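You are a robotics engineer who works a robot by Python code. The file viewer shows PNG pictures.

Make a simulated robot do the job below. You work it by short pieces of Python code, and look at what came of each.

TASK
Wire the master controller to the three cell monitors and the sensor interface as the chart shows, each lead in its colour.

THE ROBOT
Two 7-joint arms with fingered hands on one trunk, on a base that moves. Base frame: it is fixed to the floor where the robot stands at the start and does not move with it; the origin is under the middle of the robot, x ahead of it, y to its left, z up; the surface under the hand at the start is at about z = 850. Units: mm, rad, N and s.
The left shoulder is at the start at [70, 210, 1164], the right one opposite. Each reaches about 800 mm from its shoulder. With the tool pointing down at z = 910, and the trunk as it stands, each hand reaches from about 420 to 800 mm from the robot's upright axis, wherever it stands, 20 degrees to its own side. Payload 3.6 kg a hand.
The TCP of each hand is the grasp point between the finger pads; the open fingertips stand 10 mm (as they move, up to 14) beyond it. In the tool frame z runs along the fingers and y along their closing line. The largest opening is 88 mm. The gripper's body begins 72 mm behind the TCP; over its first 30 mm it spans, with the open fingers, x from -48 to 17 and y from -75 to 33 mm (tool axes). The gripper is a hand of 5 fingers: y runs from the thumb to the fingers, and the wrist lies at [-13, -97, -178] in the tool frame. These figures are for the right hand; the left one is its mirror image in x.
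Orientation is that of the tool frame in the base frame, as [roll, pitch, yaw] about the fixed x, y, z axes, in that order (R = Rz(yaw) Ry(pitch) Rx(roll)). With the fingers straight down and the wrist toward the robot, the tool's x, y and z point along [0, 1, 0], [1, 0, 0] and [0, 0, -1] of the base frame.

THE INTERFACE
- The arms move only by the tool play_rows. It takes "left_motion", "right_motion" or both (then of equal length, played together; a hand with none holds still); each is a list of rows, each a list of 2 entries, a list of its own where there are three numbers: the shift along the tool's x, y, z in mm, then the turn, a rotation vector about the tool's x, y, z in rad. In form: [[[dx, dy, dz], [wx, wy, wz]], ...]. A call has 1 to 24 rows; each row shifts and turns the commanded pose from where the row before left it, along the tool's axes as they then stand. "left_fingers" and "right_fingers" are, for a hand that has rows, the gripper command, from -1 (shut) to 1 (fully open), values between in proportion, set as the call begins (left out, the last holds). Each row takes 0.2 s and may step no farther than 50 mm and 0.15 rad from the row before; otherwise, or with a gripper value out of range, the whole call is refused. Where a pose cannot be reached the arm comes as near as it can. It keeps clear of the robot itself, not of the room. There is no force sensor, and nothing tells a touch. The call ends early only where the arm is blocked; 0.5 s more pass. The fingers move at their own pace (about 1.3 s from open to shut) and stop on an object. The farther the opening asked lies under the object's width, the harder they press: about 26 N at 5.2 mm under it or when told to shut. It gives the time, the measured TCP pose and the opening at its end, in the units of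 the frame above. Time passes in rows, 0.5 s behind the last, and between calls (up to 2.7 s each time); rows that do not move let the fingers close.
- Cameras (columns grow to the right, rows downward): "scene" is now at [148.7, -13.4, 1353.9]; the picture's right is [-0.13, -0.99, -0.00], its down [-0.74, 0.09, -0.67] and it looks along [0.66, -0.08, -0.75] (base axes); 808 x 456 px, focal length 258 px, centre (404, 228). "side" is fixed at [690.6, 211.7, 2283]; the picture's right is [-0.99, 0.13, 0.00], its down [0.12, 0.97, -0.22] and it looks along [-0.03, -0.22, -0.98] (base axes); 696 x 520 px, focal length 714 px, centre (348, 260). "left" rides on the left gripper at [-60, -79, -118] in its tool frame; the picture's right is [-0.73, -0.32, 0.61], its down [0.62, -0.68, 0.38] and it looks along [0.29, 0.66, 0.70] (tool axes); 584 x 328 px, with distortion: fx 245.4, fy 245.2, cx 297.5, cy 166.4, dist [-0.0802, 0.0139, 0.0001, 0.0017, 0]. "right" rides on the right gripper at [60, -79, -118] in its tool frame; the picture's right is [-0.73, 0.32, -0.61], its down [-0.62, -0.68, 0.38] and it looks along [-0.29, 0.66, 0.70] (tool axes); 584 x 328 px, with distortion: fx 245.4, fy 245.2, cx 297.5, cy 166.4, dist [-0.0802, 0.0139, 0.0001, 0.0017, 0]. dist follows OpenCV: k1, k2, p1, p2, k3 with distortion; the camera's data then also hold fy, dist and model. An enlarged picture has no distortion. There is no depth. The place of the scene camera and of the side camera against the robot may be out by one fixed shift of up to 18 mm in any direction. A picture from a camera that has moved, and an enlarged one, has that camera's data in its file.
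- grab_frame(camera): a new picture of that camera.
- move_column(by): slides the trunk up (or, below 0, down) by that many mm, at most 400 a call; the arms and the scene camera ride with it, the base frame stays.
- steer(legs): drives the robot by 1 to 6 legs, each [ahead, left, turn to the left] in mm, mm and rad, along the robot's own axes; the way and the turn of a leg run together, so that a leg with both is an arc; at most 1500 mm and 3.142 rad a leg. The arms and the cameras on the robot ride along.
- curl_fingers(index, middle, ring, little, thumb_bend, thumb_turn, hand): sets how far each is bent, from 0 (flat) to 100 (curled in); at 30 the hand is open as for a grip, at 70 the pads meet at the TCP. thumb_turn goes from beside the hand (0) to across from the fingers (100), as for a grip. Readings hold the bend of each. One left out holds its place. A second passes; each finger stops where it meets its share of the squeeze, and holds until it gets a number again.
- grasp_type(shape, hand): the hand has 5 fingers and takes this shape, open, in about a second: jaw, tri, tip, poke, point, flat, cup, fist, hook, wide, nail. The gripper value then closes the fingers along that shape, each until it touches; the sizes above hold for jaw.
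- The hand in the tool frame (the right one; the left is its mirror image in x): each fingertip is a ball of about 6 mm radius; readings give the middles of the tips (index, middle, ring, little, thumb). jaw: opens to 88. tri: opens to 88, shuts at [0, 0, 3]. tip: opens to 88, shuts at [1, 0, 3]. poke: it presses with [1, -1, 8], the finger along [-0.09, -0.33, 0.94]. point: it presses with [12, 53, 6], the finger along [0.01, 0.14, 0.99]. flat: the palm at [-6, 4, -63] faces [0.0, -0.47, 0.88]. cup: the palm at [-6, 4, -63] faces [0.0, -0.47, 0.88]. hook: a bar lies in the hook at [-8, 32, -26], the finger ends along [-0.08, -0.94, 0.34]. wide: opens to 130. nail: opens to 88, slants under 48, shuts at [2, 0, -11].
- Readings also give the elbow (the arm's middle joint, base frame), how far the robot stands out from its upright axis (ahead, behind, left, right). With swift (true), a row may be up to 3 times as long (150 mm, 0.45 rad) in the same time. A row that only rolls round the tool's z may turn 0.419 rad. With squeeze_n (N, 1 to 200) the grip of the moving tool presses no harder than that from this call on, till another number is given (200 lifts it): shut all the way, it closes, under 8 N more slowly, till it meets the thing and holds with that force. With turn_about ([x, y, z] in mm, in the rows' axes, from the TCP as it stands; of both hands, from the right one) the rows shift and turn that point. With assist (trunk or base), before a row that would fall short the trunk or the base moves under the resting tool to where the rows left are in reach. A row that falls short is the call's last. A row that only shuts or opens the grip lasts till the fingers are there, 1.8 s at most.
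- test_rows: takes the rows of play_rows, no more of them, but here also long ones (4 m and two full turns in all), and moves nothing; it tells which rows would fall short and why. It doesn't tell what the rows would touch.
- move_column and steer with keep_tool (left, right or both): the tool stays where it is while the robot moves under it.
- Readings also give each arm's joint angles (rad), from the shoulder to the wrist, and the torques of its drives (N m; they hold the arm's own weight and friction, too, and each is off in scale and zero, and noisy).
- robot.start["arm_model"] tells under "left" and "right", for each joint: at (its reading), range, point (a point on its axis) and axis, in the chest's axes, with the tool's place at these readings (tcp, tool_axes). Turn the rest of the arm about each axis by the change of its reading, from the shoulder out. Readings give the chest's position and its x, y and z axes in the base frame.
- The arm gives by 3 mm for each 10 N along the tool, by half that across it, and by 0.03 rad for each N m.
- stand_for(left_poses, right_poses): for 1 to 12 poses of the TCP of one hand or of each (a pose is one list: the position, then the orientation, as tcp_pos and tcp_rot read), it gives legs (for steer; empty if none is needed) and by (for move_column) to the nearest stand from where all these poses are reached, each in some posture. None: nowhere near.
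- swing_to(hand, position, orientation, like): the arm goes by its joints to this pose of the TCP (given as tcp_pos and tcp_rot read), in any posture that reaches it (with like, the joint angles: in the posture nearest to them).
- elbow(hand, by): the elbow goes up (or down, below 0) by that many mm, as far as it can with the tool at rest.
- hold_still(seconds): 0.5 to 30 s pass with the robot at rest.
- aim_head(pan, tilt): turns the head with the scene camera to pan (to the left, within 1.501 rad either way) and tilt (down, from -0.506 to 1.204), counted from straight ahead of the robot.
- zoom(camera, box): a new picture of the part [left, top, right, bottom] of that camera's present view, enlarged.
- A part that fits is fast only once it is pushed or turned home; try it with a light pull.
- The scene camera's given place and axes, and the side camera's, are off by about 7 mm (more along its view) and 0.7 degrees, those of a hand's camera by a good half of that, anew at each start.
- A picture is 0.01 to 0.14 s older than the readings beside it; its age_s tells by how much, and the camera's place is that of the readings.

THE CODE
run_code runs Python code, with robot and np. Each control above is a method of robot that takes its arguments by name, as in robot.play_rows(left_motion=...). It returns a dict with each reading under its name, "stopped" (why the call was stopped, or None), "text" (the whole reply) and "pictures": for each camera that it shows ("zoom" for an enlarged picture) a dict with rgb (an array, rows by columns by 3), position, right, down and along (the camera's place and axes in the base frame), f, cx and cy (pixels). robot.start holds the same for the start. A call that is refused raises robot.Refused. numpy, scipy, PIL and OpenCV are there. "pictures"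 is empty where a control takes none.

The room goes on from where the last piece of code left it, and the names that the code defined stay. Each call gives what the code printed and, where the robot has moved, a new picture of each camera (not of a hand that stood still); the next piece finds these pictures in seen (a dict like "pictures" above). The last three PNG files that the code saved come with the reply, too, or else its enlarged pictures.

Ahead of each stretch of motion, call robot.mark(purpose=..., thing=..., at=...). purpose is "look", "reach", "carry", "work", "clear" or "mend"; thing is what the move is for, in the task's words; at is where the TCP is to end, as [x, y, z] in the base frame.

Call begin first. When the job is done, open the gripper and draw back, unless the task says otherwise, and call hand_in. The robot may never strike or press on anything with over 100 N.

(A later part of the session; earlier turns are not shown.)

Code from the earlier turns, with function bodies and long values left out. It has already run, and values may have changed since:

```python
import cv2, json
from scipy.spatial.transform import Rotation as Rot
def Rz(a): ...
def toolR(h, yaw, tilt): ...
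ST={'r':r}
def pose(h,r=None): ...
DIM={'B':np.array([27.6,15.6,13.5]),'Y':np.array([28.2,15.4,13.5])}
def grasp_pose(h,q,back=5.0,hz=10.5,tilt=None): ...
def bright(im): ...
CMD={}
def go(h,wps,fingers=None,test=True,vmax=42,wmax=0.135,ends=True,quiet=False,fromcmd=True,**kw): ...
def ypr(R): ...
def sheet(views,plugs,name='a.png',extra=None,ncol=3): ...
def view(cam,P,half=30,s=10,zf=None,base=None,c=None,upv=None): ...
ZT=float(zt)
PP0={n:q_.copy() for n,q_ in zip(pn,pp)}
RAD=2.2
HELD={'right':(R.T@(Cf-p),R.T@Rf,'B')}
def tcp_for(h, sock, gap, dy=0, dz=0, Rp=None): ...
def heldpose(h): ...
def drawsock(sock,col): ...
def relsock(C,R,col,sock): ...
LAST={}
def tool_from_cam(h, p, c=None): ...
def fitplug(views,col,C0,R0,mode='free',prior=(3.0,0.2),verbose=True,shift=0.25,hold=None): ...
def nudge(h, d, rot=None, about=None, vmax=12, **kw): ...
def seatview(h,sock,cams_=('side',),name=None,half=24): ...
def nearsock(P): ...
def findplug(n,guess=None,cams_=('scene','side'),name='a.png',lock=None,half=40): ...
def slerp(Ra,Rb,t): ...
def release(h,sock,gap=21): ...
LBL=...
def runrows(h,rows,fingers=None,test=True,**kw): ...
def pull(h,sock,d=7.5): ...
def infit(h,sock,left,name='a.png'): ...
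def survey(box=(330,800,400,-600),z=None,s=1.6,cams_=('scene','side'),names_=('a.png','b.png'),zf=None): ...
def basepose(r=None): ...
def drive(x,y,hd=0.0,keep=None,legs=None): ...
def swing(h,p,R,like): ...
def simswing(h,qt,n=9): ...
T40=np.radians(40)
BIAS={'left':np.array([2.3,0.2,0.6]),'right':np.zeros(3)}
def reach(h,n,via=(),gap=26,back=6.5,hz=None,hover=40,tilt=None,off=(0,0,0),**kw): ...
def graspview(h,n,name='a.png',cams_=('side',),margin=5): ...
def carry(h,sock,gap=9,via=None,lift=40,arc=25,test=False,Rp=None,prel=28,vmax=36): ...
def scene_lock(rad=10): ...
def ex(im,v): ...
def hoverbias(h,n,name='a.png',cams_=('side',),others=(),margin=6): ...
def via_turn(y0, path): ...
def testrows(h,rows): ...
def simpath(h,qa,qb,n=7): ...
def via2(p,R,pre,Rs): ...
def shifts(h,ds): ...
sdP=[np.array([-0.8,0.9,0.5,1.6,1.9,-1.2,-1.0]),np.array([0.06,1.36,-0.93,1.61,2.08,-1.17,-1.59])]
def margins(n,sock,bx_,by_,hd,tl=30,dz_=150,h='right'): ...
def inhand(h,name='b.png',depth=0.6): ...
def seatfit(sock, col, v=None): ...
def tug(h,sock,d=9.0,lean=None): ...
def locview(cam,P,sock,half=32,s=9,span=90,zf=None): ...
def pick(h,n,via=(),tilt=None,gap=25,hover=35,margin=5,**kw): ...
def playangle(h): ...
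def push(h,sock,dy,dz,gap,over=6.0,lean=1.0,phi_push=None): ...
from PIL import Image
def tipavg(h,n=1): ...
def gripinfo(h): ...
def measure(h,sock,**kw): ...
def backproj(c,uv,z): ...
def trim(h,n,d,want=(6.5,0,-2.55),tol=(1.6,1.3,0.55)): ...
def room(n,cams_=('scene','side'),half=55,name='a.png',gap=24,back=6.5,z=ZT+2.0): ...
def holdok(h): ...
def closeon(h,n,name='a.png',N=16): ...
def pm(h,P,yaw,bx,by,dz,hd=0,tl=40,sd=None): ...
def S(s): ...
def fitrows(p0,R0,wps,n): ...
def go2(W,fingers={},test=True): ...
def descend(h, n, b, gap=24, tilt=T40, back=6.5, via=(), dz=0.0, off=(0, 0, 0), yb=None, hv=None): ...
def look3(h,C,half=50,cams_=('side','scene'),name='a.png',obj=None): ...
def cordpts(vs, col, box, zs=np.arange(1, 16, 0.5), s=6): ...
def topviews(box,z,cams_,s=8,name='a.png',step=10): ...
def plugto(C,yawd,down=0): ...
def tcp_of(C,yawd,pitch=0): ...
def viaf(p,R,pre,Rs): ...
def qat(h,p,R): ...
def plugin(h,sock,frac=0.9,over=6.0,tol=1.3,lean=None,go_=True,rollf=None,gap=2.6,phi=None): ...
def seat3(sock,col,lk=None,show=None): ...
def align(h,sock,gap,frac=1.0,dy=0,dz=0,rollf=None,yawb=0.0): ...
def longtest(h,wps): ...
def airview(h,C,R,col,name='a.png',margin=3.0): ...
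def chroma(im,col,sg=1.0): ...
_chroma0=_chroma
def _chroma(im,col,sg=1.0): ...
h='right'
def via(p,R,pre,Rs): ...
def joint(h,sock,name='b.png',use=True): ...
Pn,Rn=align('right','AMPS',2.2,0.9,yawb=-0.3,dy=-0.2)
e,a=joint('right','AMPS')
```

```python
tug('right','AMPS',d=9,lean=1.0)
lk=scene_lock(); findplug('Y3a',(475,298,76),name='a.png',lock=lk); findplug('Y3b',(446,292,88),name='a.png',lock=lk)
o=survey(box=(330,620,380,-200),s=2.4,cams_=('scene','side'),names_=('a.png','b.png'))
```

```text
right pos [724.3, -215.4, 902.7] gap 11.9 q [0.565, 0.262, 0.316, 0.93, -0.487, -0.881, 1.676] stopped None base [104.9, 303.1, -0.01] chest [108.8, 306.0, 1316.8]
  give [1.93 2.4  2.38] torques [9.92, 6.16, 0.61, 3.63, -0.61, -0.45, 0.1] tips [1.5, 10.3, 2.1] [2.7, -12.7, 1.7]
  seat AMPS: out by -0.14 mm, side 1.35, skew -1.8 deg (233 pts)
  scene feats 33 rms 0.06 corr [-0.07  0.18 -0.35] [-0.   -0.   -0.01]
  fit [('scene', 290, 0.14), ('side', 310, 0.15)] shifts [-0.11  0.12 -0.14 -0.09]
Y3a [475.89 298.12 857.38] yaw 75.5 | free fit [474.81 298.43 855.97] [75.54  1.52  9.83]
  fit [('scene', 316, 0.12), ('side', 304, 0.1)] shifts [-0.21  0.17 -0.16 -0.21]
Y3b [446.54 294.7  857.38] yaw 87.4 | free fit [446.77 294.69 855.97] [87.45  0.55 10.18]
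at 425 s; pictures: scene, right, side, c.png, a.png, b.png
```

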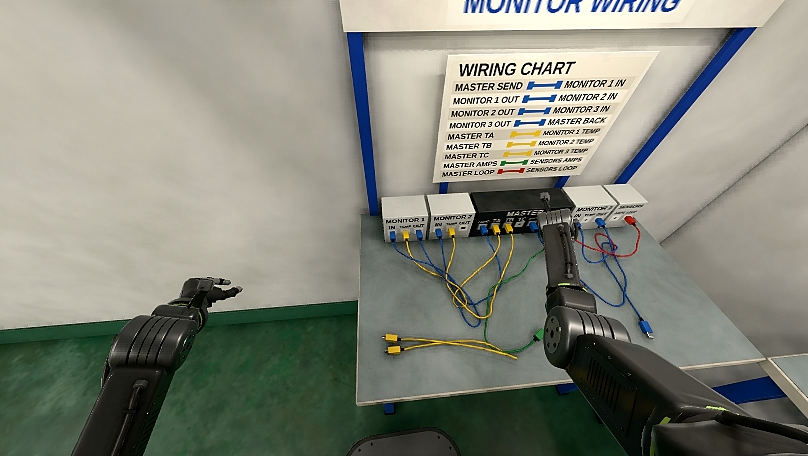

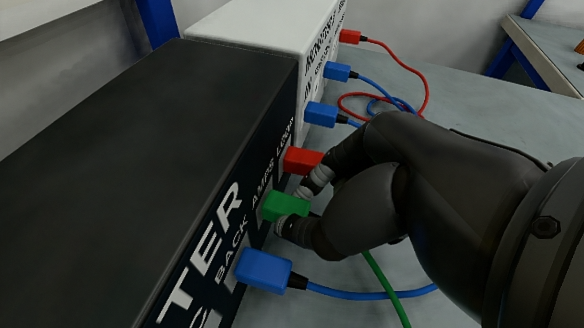

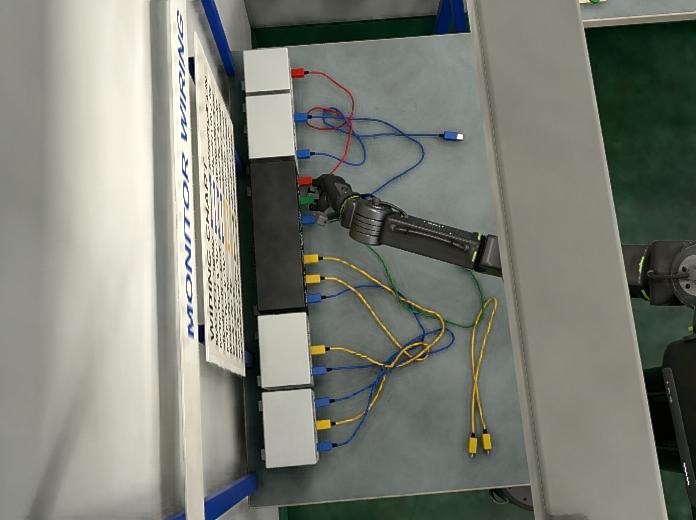

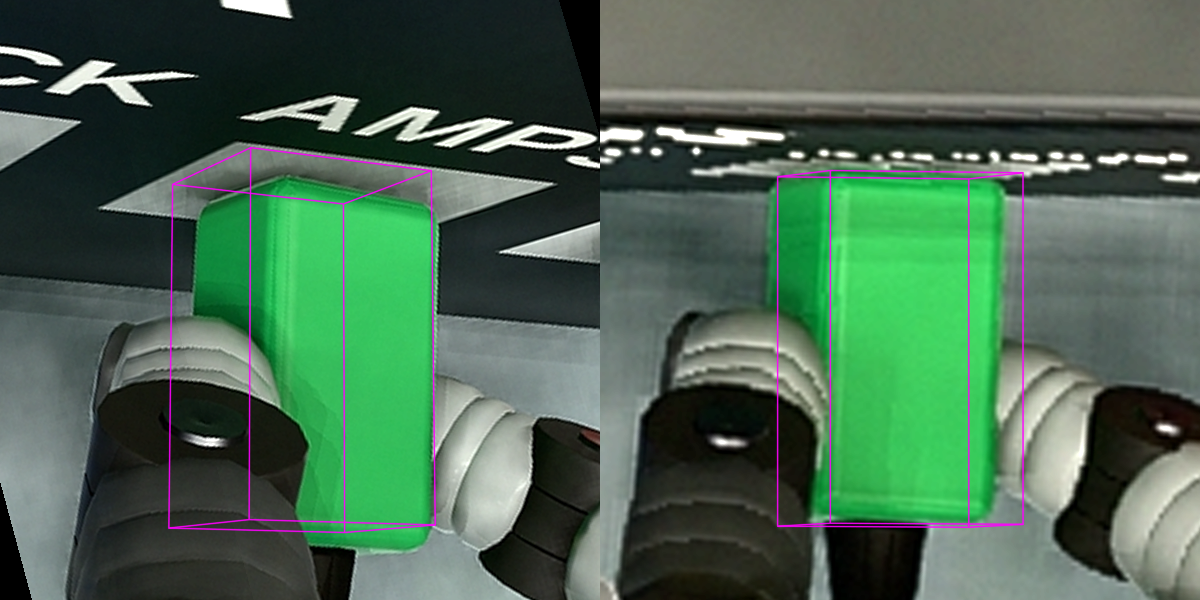

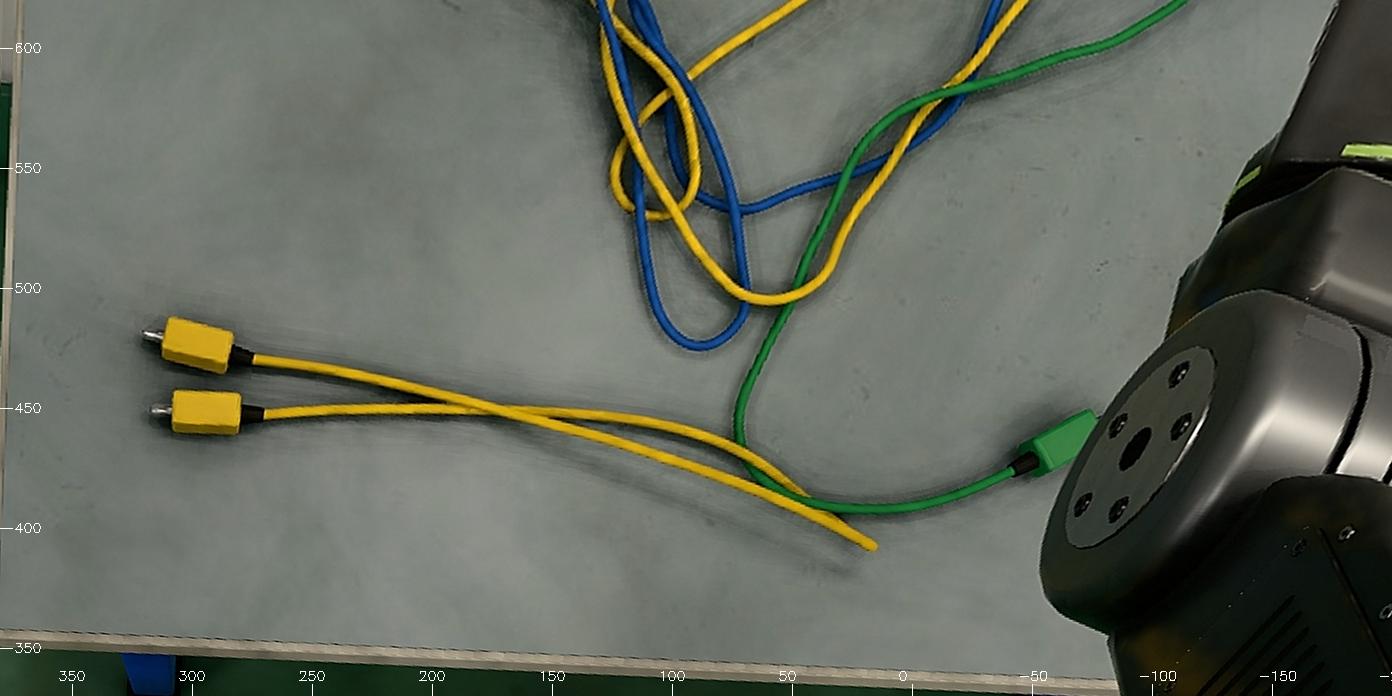

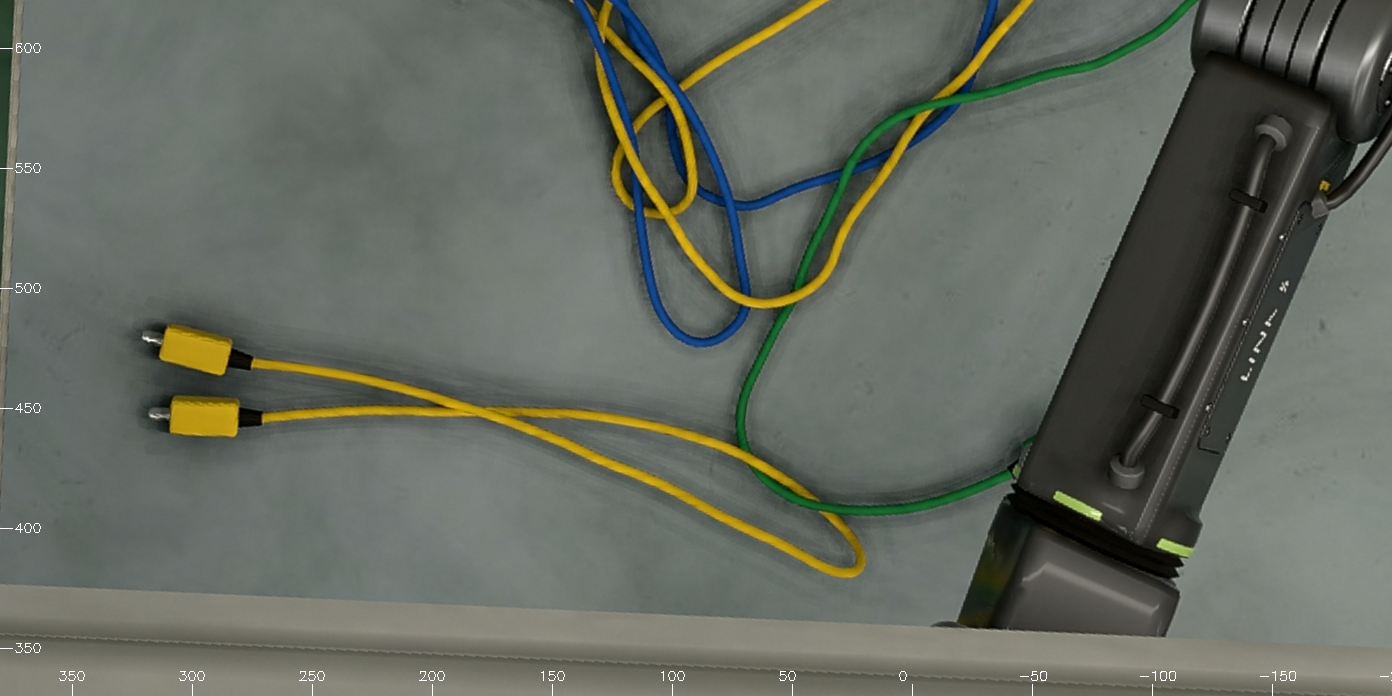

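```python
print(DIM,RAD)
Cm=np.array([461,296,ZT+7]); vs=[view('scene',Cm,40,15,base=lk[0],c=lk[1]),view('side',Cm,40,15)]
obj=[]
for n in('Y3a','Y3b'):
    q=PP0[n]
    for roll,zc in((0,7.1),(90,8.05)):
        C=np.array([q[0],q[1],ZT+zc]); R=Rz(q[2])@Rot.from_euler('x',roll,degrees=True).as_matrix()
        for v in vs: v['margin']=2.0
        C1,R1=fitplug(vs,'Y',C,R,prior=(1.5,0.03),shift=0.1); print(n,roll,C1,ypr(R1))
    obj.append((C1,R1,'Y'))
Image.fromarray(np.hstack([cv2.resize(bright(v['rgb']),(750,750),interpolation=cv2.INTER_AREA) for v in vs])).save('a.png')
```

```text
{'B': array([28.05, 16.1 , 14.2 ]), 'Y': array([28.05, 16.1 , 14.2 ]), 'G': array([28.05, 16.1 , 14.2 ]), 'R': array([28.05, 16.1 , 14.2 ])} 2.2
  fit [('scene', 233, 0.12), ('side', 248, 0.05)] shifts [-0.05  0.01 -0.02 -0.05]
Y3a 0 [474.8  298.46 855.83] [75.52  0.98  9.83]
  fit [('scene', 233, 0.08), ('side', 248, 0.05)] shifts [-0.14  0.04 -0.05 -0.14]
Y3a 90 [475.15 298.26 857.78] [75.46  0.47 89.94]
  fit [('scene', 255, 0.12), ('side', 236, 0.04)] shifts [-0.23 -0.01  0.01 -0.23]
Y3b 0 [446.8  294.72 855.61] [87.47  0.04 10.13]
  fit [('scene', 255, 0.08), ('side', 236, 0.06)] shifts [-0.17  0.04 -0.04 -0.18]
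Y3b 90 [447.27 294.63 857.79] [87.46 -0.06 89.83]
at 425 s; pictures: a.png
```

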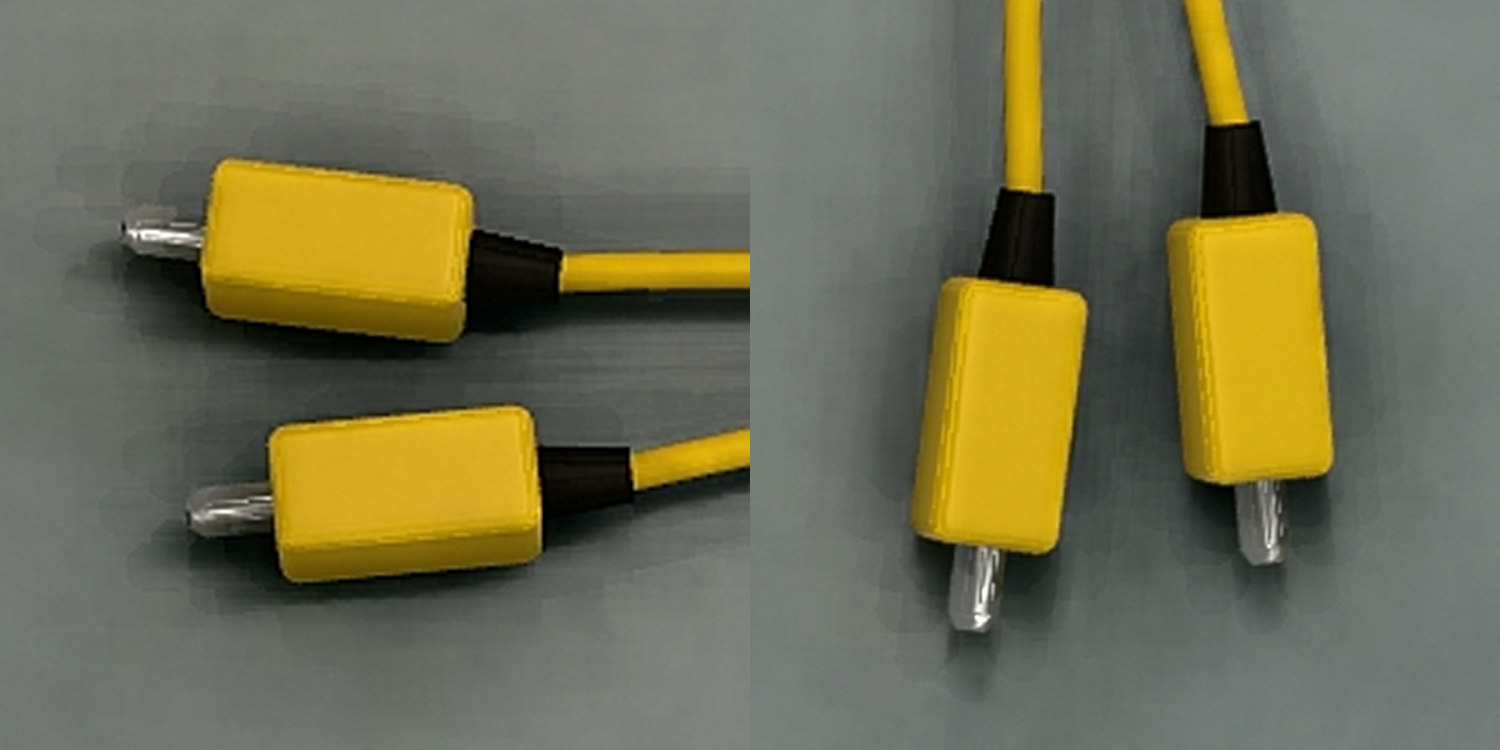

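```python
topviews((480,740,-260,-520),15,('side',),s=4.2,name='a.png',step=20)
Cm=np.array([640,-385,ZT+15]); v=view('side',Cm,75,7); v2=view('scene',Cm,75,7,base=lk[0],c=lk[1])
Image.fromarray(bright(v['rgb'])).save('b.png'); Image.fromarray(bright(v2['rgb'])).save('c.png')
```

```text
at 425 s; pictures: a.png, b.png, c.png
```

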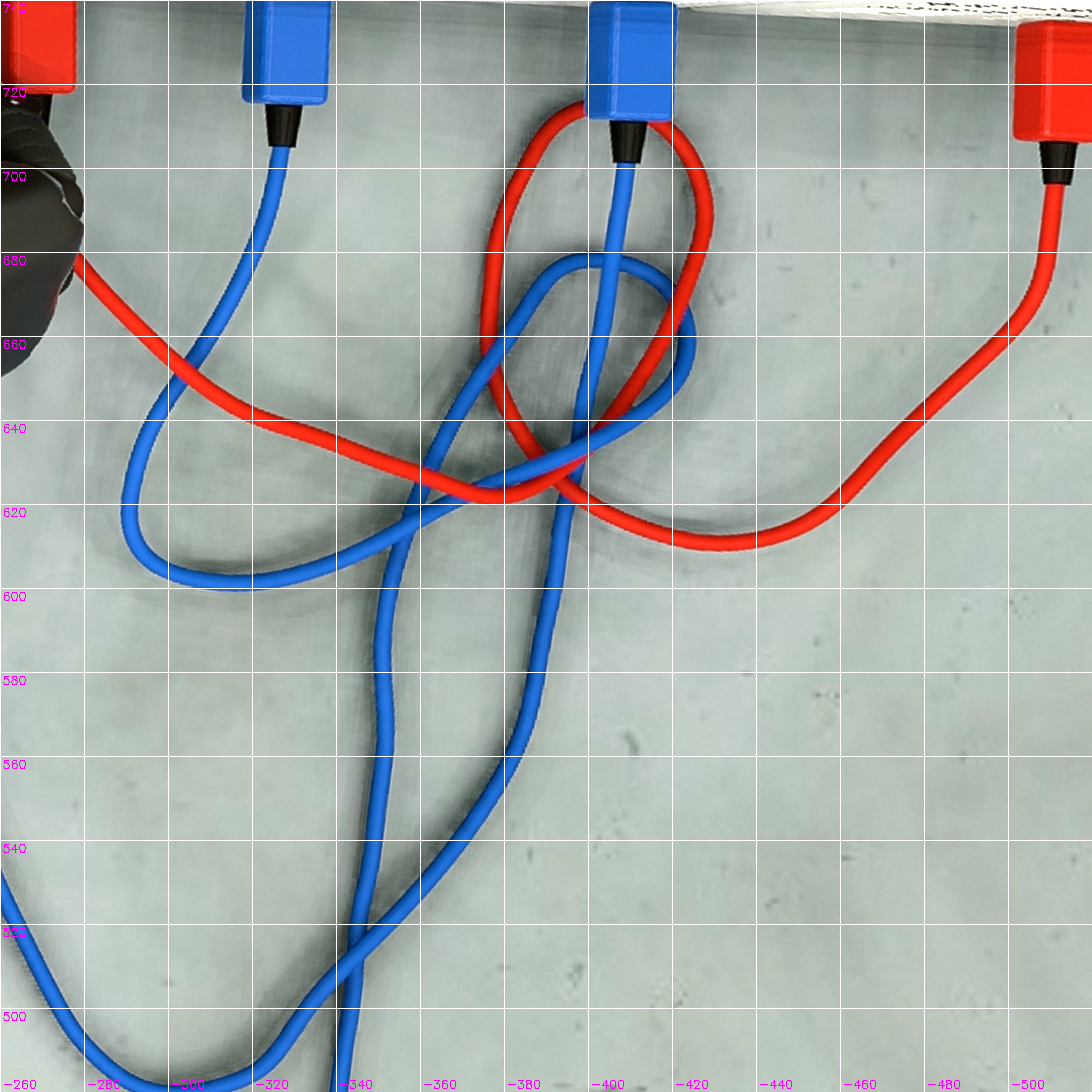

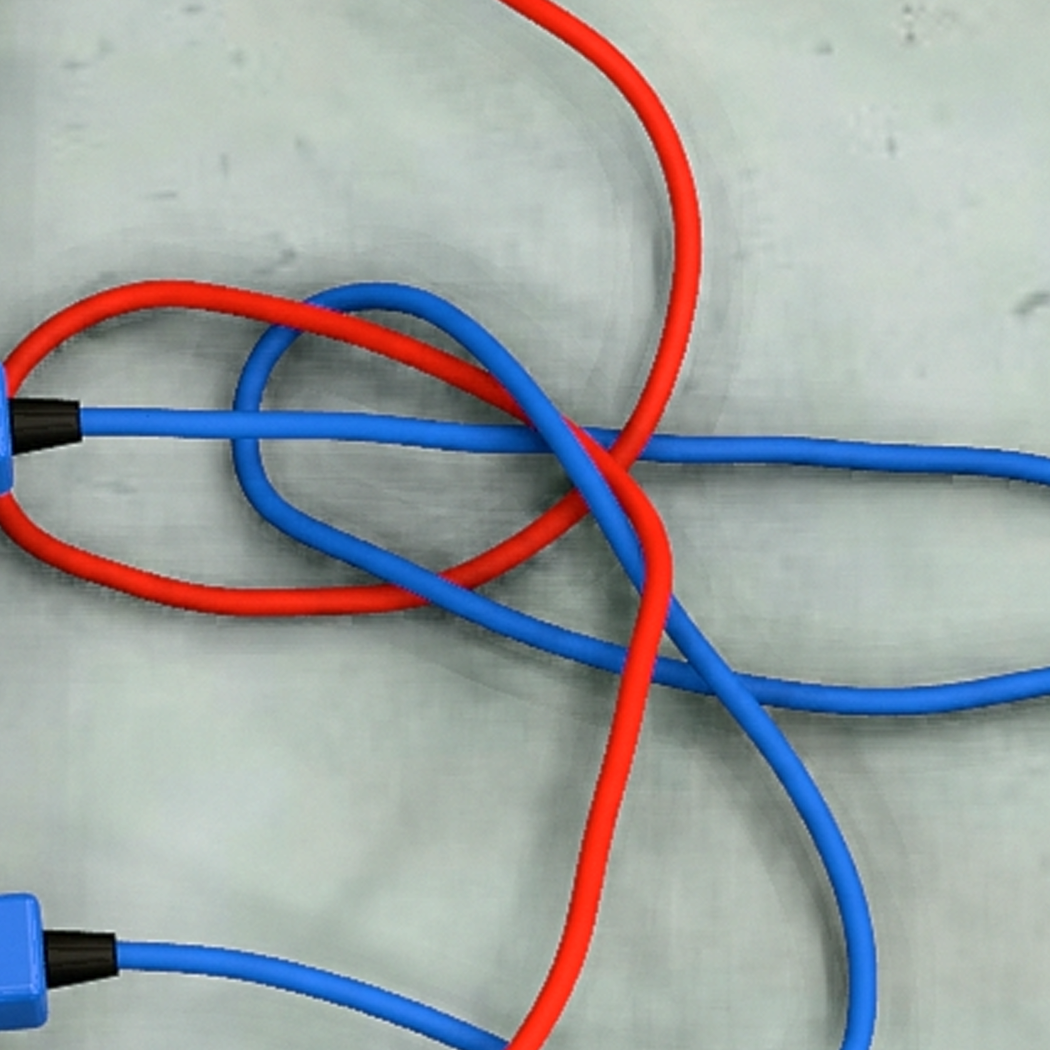

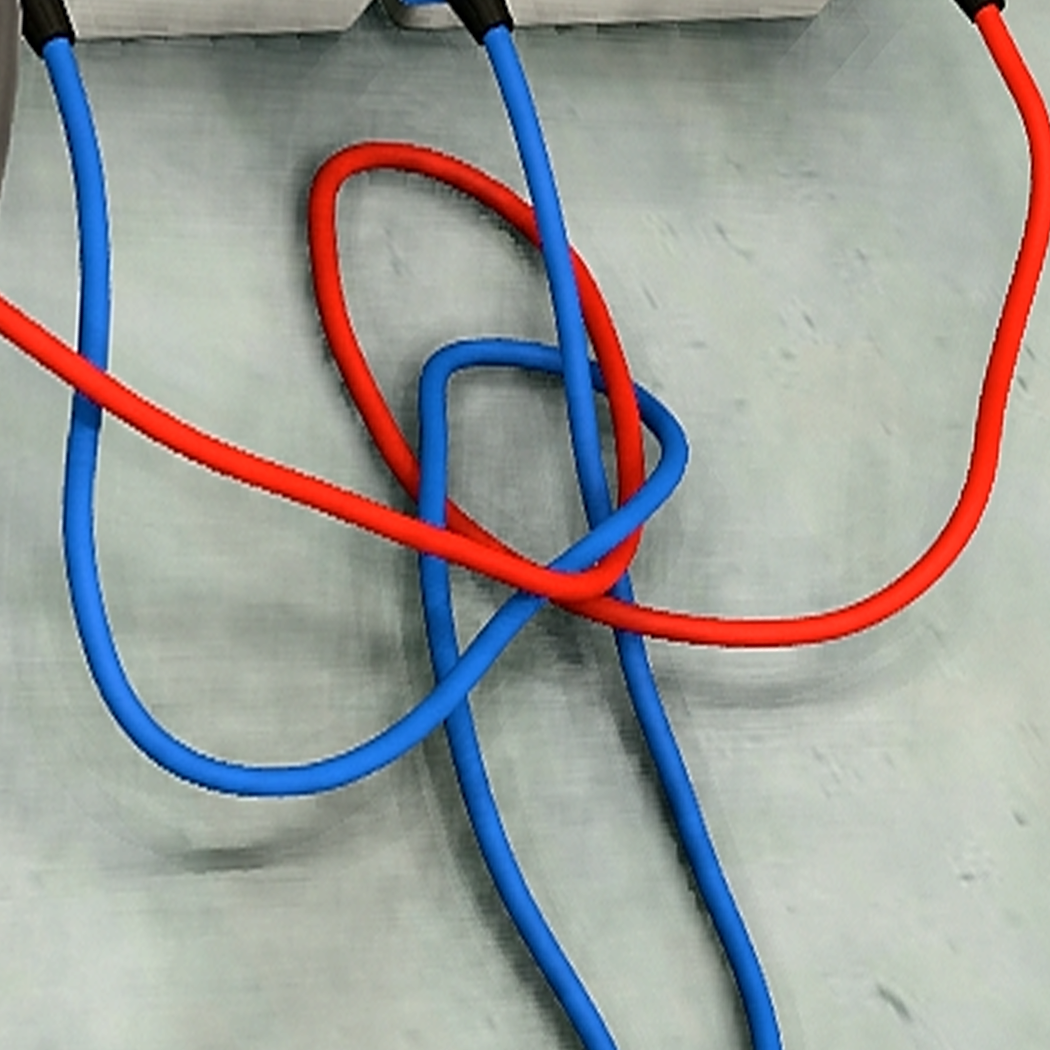

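```python
findplug('B4a',(417,-334,168),name='a.png',lock=lk)
q=PP0['B4a']; yw=np.degrees(q[2])%360+2
sdB=sdP+[np.array([-0.8,0.9,0.3,1.9,2.0,-1.0,-1.0]),np.array([-0.3,1.3,-0.6,1.9,2.2,-1.0,-1.2])]
for hd in (0,15,30):
  for by_ in (-170,-100,-30,40):
    m,qq=pm('right',[q[0],q[1],860],yw,100,by_,150,hd,40,sd=sdB)
    print(hd,by_,m,None if qq is None else qq.round(2))
print(robot.start['arm_model']['right'] if False else '')
```

```text
fit [('scene', 275, 0.12), ('side', 291, 0.06)] shifts [ 0.3  -0.22  0.09  0.15]
B4a [ 416.17 -331.88  857.38] yaw 166.0 | free fit [ 416.14 -332.51  856.24] [165.55  -0.93  -1.06]
0 -170 0.27 [ 0.63  0.85 -1.29  1.47  2.01 -1.14 -0.93]
0 -100 0.19 [ 0.65  0.95 -1.31  1.38  2.12 -1.23 -1.1 ]
0 -30 0.08 [ 0.7   1.01 -1.38  1.23  2.22 -1.33 -1.29]
0 40 -1.0 None
15 -170 0.37 [ 0.14  1.1  -0.86  1.63  2.04 -1.04 -0.97]
15 -100 0.28 [ 0.04  1.19 -0.78  1.53  2.17 -1.13 -1.17]
15 -30 0.17 [ 0.01  1.25 -0.77  1.36  2.28 -1.25 -1.37]
15 40 0.02 [ 0.08  1.26 -0.87  1.12  2.36 -1.4  -1.57]
30 -170 0.54 [-0.59  1.23 -0.31  1.72  2.27 -0.87 -1.19]
30 -100 0.29 [-0.84  1.1   0.06  1.58  2.18 -1.13 -1.28]
30 -30 0.16 [-0.92  1.12  0.11  1.39  2.29 -1.25 -1.48]
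30 40 0.04 [-0.86  1.2  -0.06  1.11  2.46 -1.38 -1.73]
at 425 s; pictures: a.png
```

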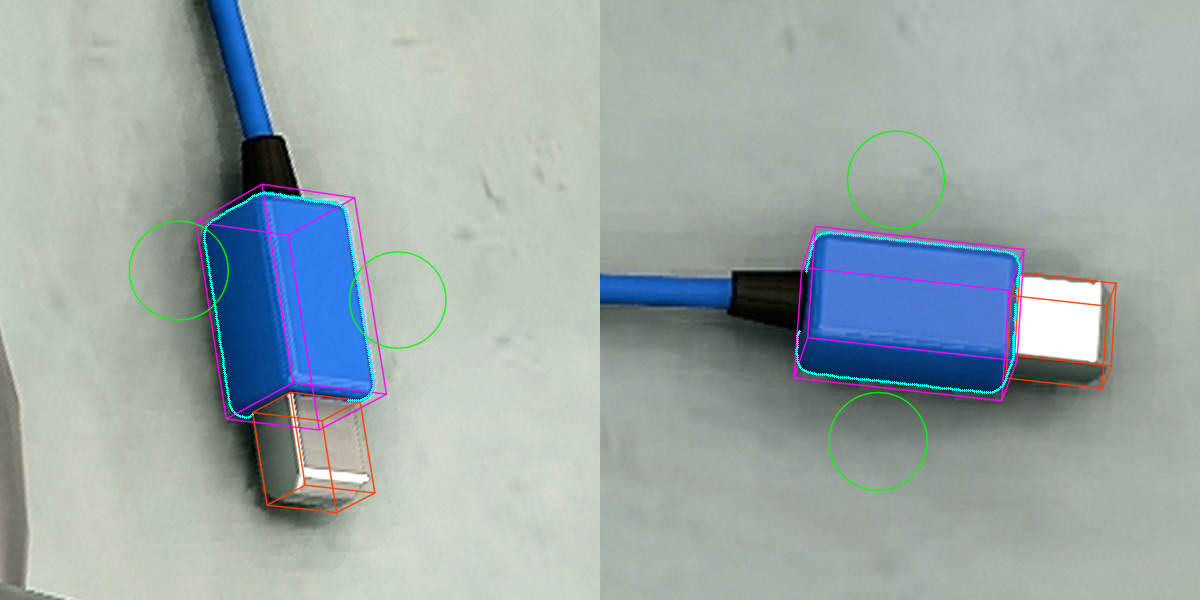

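```python
h='right'; bx,by=basepose()[:2]
via=release(h,'AMPS'); p1,R1=via[-1]
Rp=toolR(h,np.radians(85),T40); Pp=np.array([bx+400,by-270,975.])
wps=via+[(p1+[-60,40,30],slerp(R1,Rp,0.3)),(Pp,Rp)]
go(h,wps)
lk=scene_lock(); seat3('AMPS','G',lk); seat3('LOOP','R',lk); seat3('BACK','B',lk); seat3('M1IN','B',lk); seatfit('AMPS','G')
findplug('Gb',(435,-65,-58),name='a.png',lock=lk)
q=PP0['B4a']; Pg,_=grasp_pose(h,q,6.2,9.0,T40)
robot.mark(purpose='reach',thing='plug of the blue lead',at=Pg.tolist())
drive(105,-170,15); CMD['right']=pose('right'); CMD['left']=pose('left')
print(CMD['right'][0],ST['r']['right_joint angles'],ST['r']['right_elbow'])
Rg=toolR(h,q[2]+np.radians(1.5),T40); p,R=CMD[h]
go(h,[(Pg+[10,5,70],slerp(R,Rg,0.85)),(Pg+[0,0,28],Rg),(Pg,Rg)],test='only')
```

```text
released gap 21.2 [721.1, -217.8, 902.4]
right pos [504.6, 34.7, 977.8] gap 22.7 q [-0.367, 0.574, 0.278, 2.086, 1.157, -1.011, 0.288] stopped None base [104.8, 303.1, -0.01] chest [105.9, 304.9, 1316.0]
  err [-0.3  1.6  2.8] [-0.14 -0.15 -0.16] 15 rows
  scene feats 36 rms 0.06 corr [-0.01  0.17 -0.29] [-0.   -0.01 -0.01]
AMPS front face vs socket [-0.12  0.52 -0.04] ypr [-1.03 -0.79  4.52]
LOOP front face vs socket [-0.1   0.42  0.33] ypr [2.14 0.82 0.62]
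BACK front face vs socket [ 0.11  0.27 -0.03] ypr [ 0.83 -0.59  1.7 ]
M1IN front face vs socket [ 0.62 -0.4  -0.85] ypr [ 1.58 -0.58  0.88]
  seat AMPS: out by -0.01 mm, side 1.19, skew -0.9 deg (325 pts)
  no outline side
  fit [('scene', 223, 0.11)] shifts [ 0.03 -0.06]
Gb [434.48 -61.32 857.38] yaw -61.9 | free fit [434.99 -62.33 857.23] [-62.17  14.2   -1.16]
base [ 104.4 -156.5] heading 14.98 stopped None
   left reading-cmd [-0.47 -2.94  1.2 ]
   right reading-cmd [-2.2  -2.83  1.51]
[ 560.4 -311.1  976.5] [-0.367, 0.574, 0.276, 2.084, 1.161, -1.011, 0.284] [207.0, -525.2, 1070.3]
11 every row is in reach
right fingertips at the last pose, as now bent (base frame): [[424.0, -316.0, 858.0], [453.0, -342.0, 885.0], [466.0, -348.0, 882.0], [476.0, -351.0, 880.0], [417.0, -349.0, 858.0]]
at 433 s; pictures: scene, right, left, side, a.png
```

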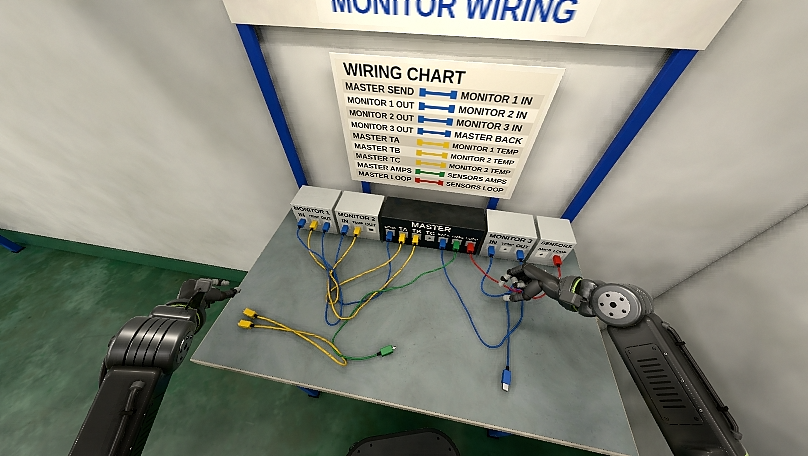

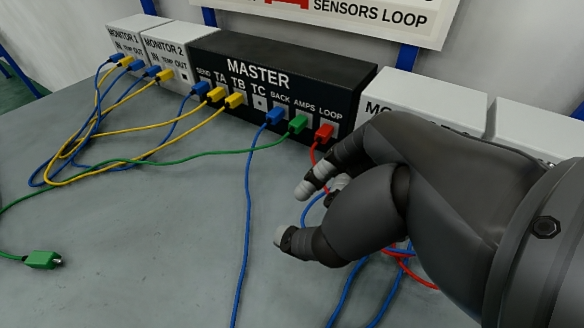

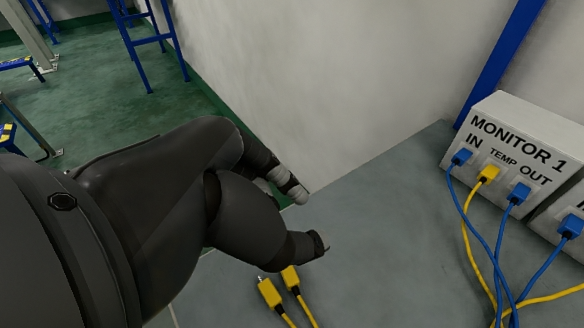

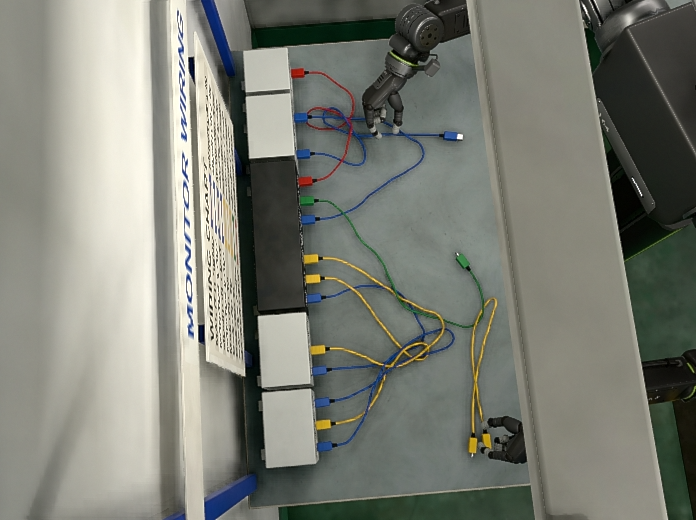

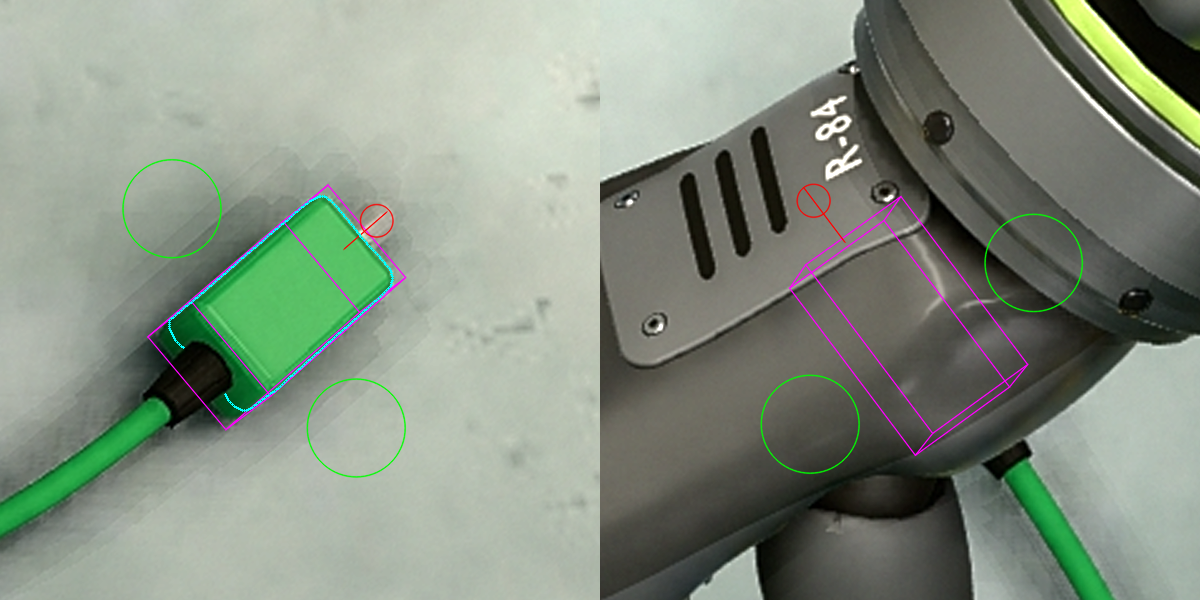

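```python
h='right'; p,R=CMD[h]
descend(h,'B4a',np.array([-0.5,0,0.5]),gap=26,via=[(Pg+[12,5,70],slerp(R,Rg,0.85))],yb=np.radians(1.5),dz=0.2,back=6.2)
d=graspview(h,'B4a'); print(ST['r']['right_joint angles'],ST['r']['right_elbow'])
```

```text
right pos [422.1, -332.3, 861.4] gap 26.9 q [-0.066, 0.99, -0.511, 1.613, 1.887, -1.21, -0.934] stopped None base [104.4, -156.5, 0.26] chest [104.4, -157.3, 1317.2]
  fit [('right', 189, 0.06)] shifts [ 0. -0.]
  plug in tool [ 4.09 -2.93  8.07] | plug minus TCP (plug axes) [ 8.26  3.12 -3.52] | seen minus known [-1.3  -0.96  1.3 ] dyaw 0.7
[-0.066, 0.99, -0.511, 1.613, 1.887, -1.21, -0.934] [300.8, -580.2, 1136.2]
at 436 s; pictures: scene, right, side, a.png
```

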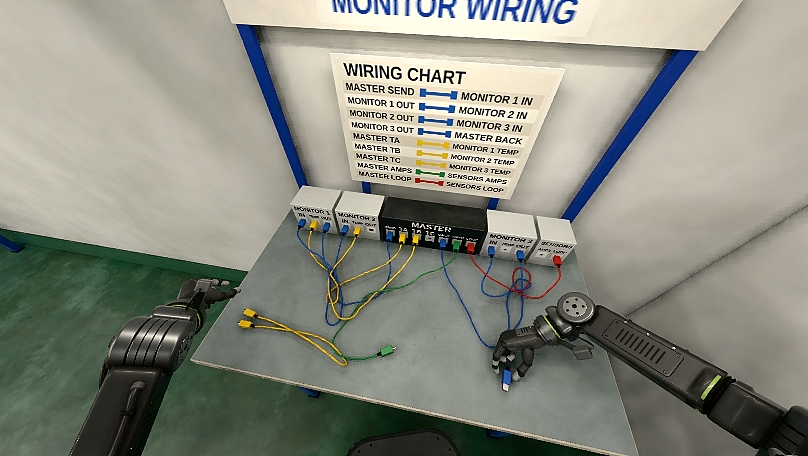

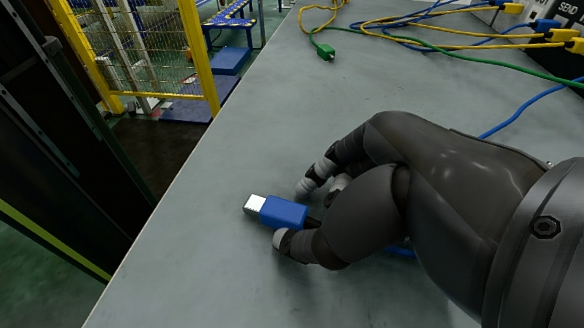

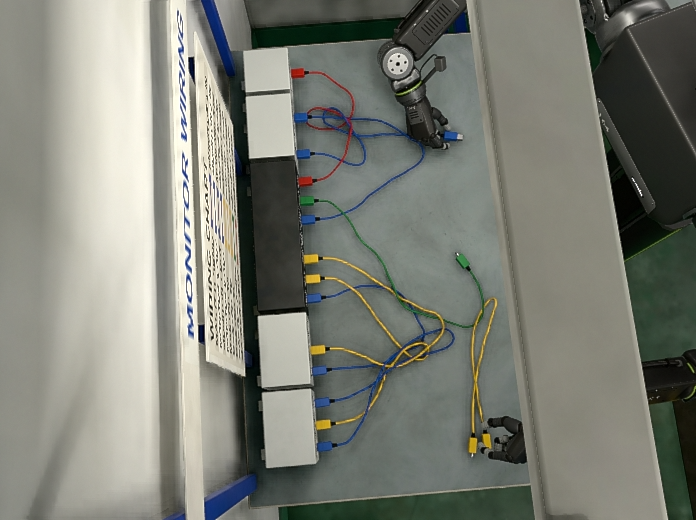

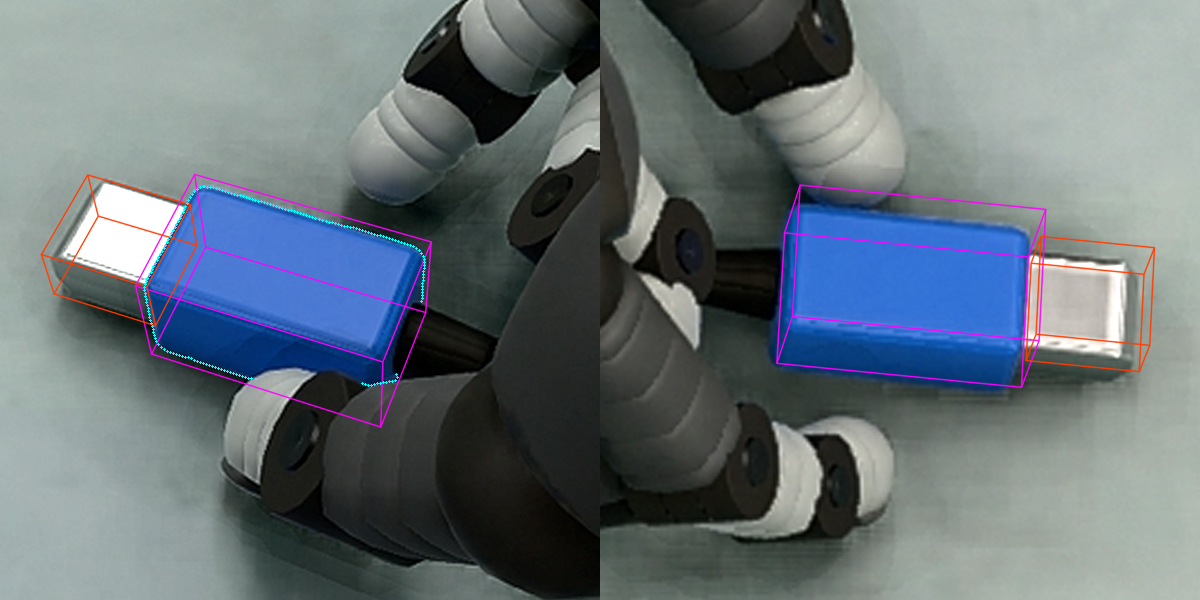

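```python
trim('right','B4a',d,want=(5.8,0.2,-1.4),tol=(1.2,1.0,0.5))
d=graspview('right','B4a')
if abs(d[0]-6)<1.5 and abs(d[1])<1.5 and -2.2<d[2]<-0.6: closeon('right','B4a',name='b.png',N=22)
```

```text
err [1.01 2.22 0.98] [ 0.16  0.19 -0.04] 1 rows
  fit [('right', 203, 0.06)] shifts [ 0. -0.]
  plug in tool [ 3.74 -0.05  5.51] | plug minus TCP (plug axes) [ 6.41  0.21 -1.79] | seen minus known [-0.81 -0.56  1.34] dyaw 0.8
gap 9.6 tips [0.8, 12.3, 4.1] [1.0, -14.0, 3.6] pos [420.6, -333.2, 858.9] None
  fit [('right', 135, 0.06)] shifts [0. 0.]
  held [ 3.59 -0.69  5.97] was [ 3.74 -0.05  5.51] turned [-1.46 -0.64  0.96]
  tips in plug axes: index [ -3.41 -12.97  -0.56] thumb [-3.44 13.32  0.43] play -0.9 gap 9.6
at 438 s; pictures: scene, right, side, a.png, b.png
```

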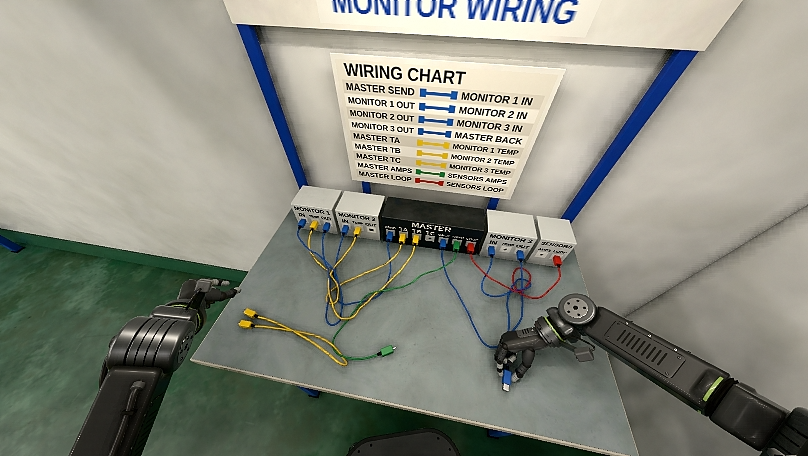

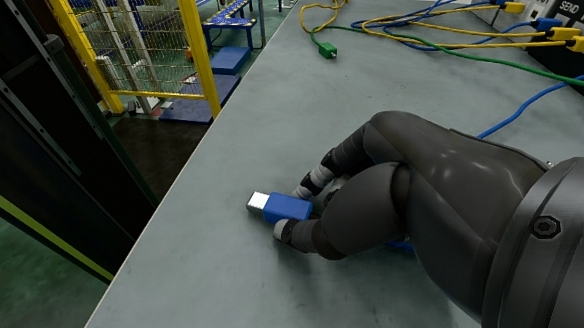

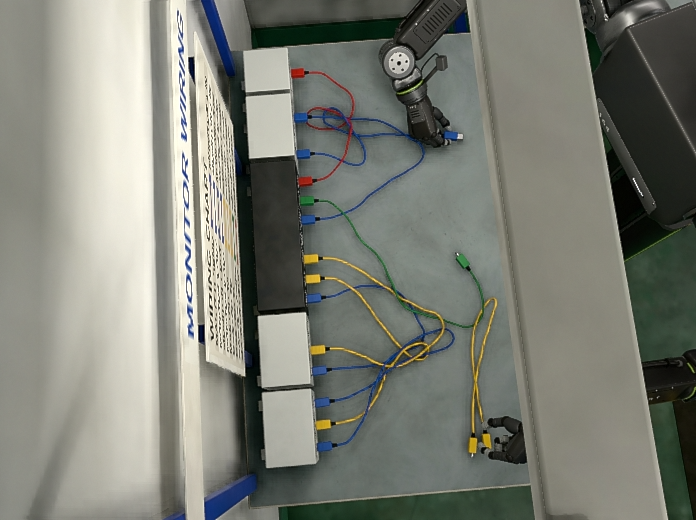

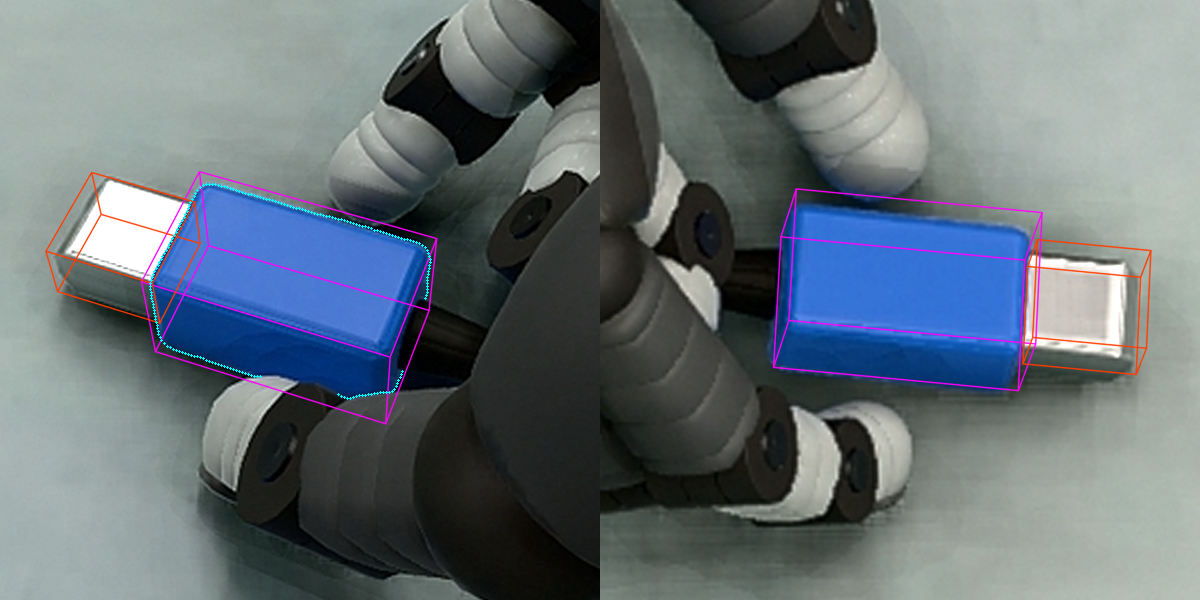

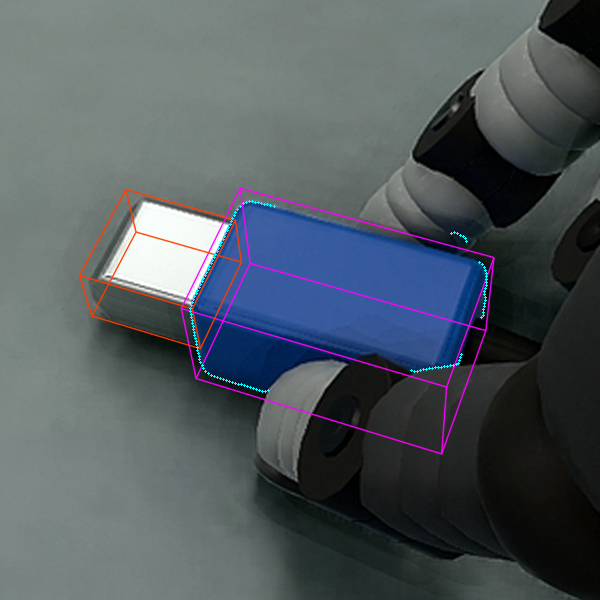

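```python
h='right'; holdok(h); p,R=CMD[h]; c,Rh,col=HELD[h]; Ps,Rs=tcp_for(h,'M2OUT',8)
robot.mark(purpose='carry',thing='blue lead to '+LBL['M2OUT'],at=Ps.tolist())
def Rplug(yaw): return Rz(np.radians(yaw))@HELD[h][1].T
w=[(p+[2,3,24],R),(np.array([440,-275,897.]),Rplug(148)),(np.array([478,-218,905.]),Rplug(128)),(np.array([540,-165,915.]),Rplug(108))]
go(h,w,vmax=30,wmax=0.12); print(ST['r']['right_fingertips'][0],ST['r']['right_fingertips'][4]); inhand(h,name='a.png'); gripinfo(h)
for by_ in (200,260,320): print(by_,pm(h,[540,-165,915],108,105,by_,150,0,40,sd=[np.array(ST['r']['right_joint angles'])]))
o=survey(box=(400,780,100,-560),s=2.0,cams_=('side',),names_=('b.png',))
```

```text
right pos [539.1, -163.9, 916.0] gap 8.2 q [-0.066, 0.682, -0.44, 1.984, 0.775, -0.712, 0.688] stopped None base [104.4, -156.5, 0.26] chest [104.3, -156.9, 1317.1]
  err [-0.9  1.1  1. ] [-0.29  0.07  0.29] 11 rows
[-0.6, 11.0, 3.8] [0.6, -12.8, 4.1]
  fit [('right', 209, 0.05)] shifts [ 0. -0.]
  held [ 2.81 -0.52  6.01] was [ 3.59 -0.69  5.97] turned [-3.08 -3.14  6.93]
  tips in plug axes: index [ -5.5  -10.87  -0.99] thumb [-1.32 12.5   1.08] play -8.2 gap 8.2
200 (0.35, array([ 0.06,  0.96, -0.22,  1.29,  1.97, -1.06, -0.58]))
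260 (0.22, array([ 0.2 ,  0.99, -0.3 ,  1.02,  2.07, -1.2 , -0.76]))
320 (0.01, array([ 0.52,  0.95, -0.5 ,  0.54,  2.12, -1.41, -0.99]))
at 441 s; pictures: scene, right, side, a.png, b.png
```

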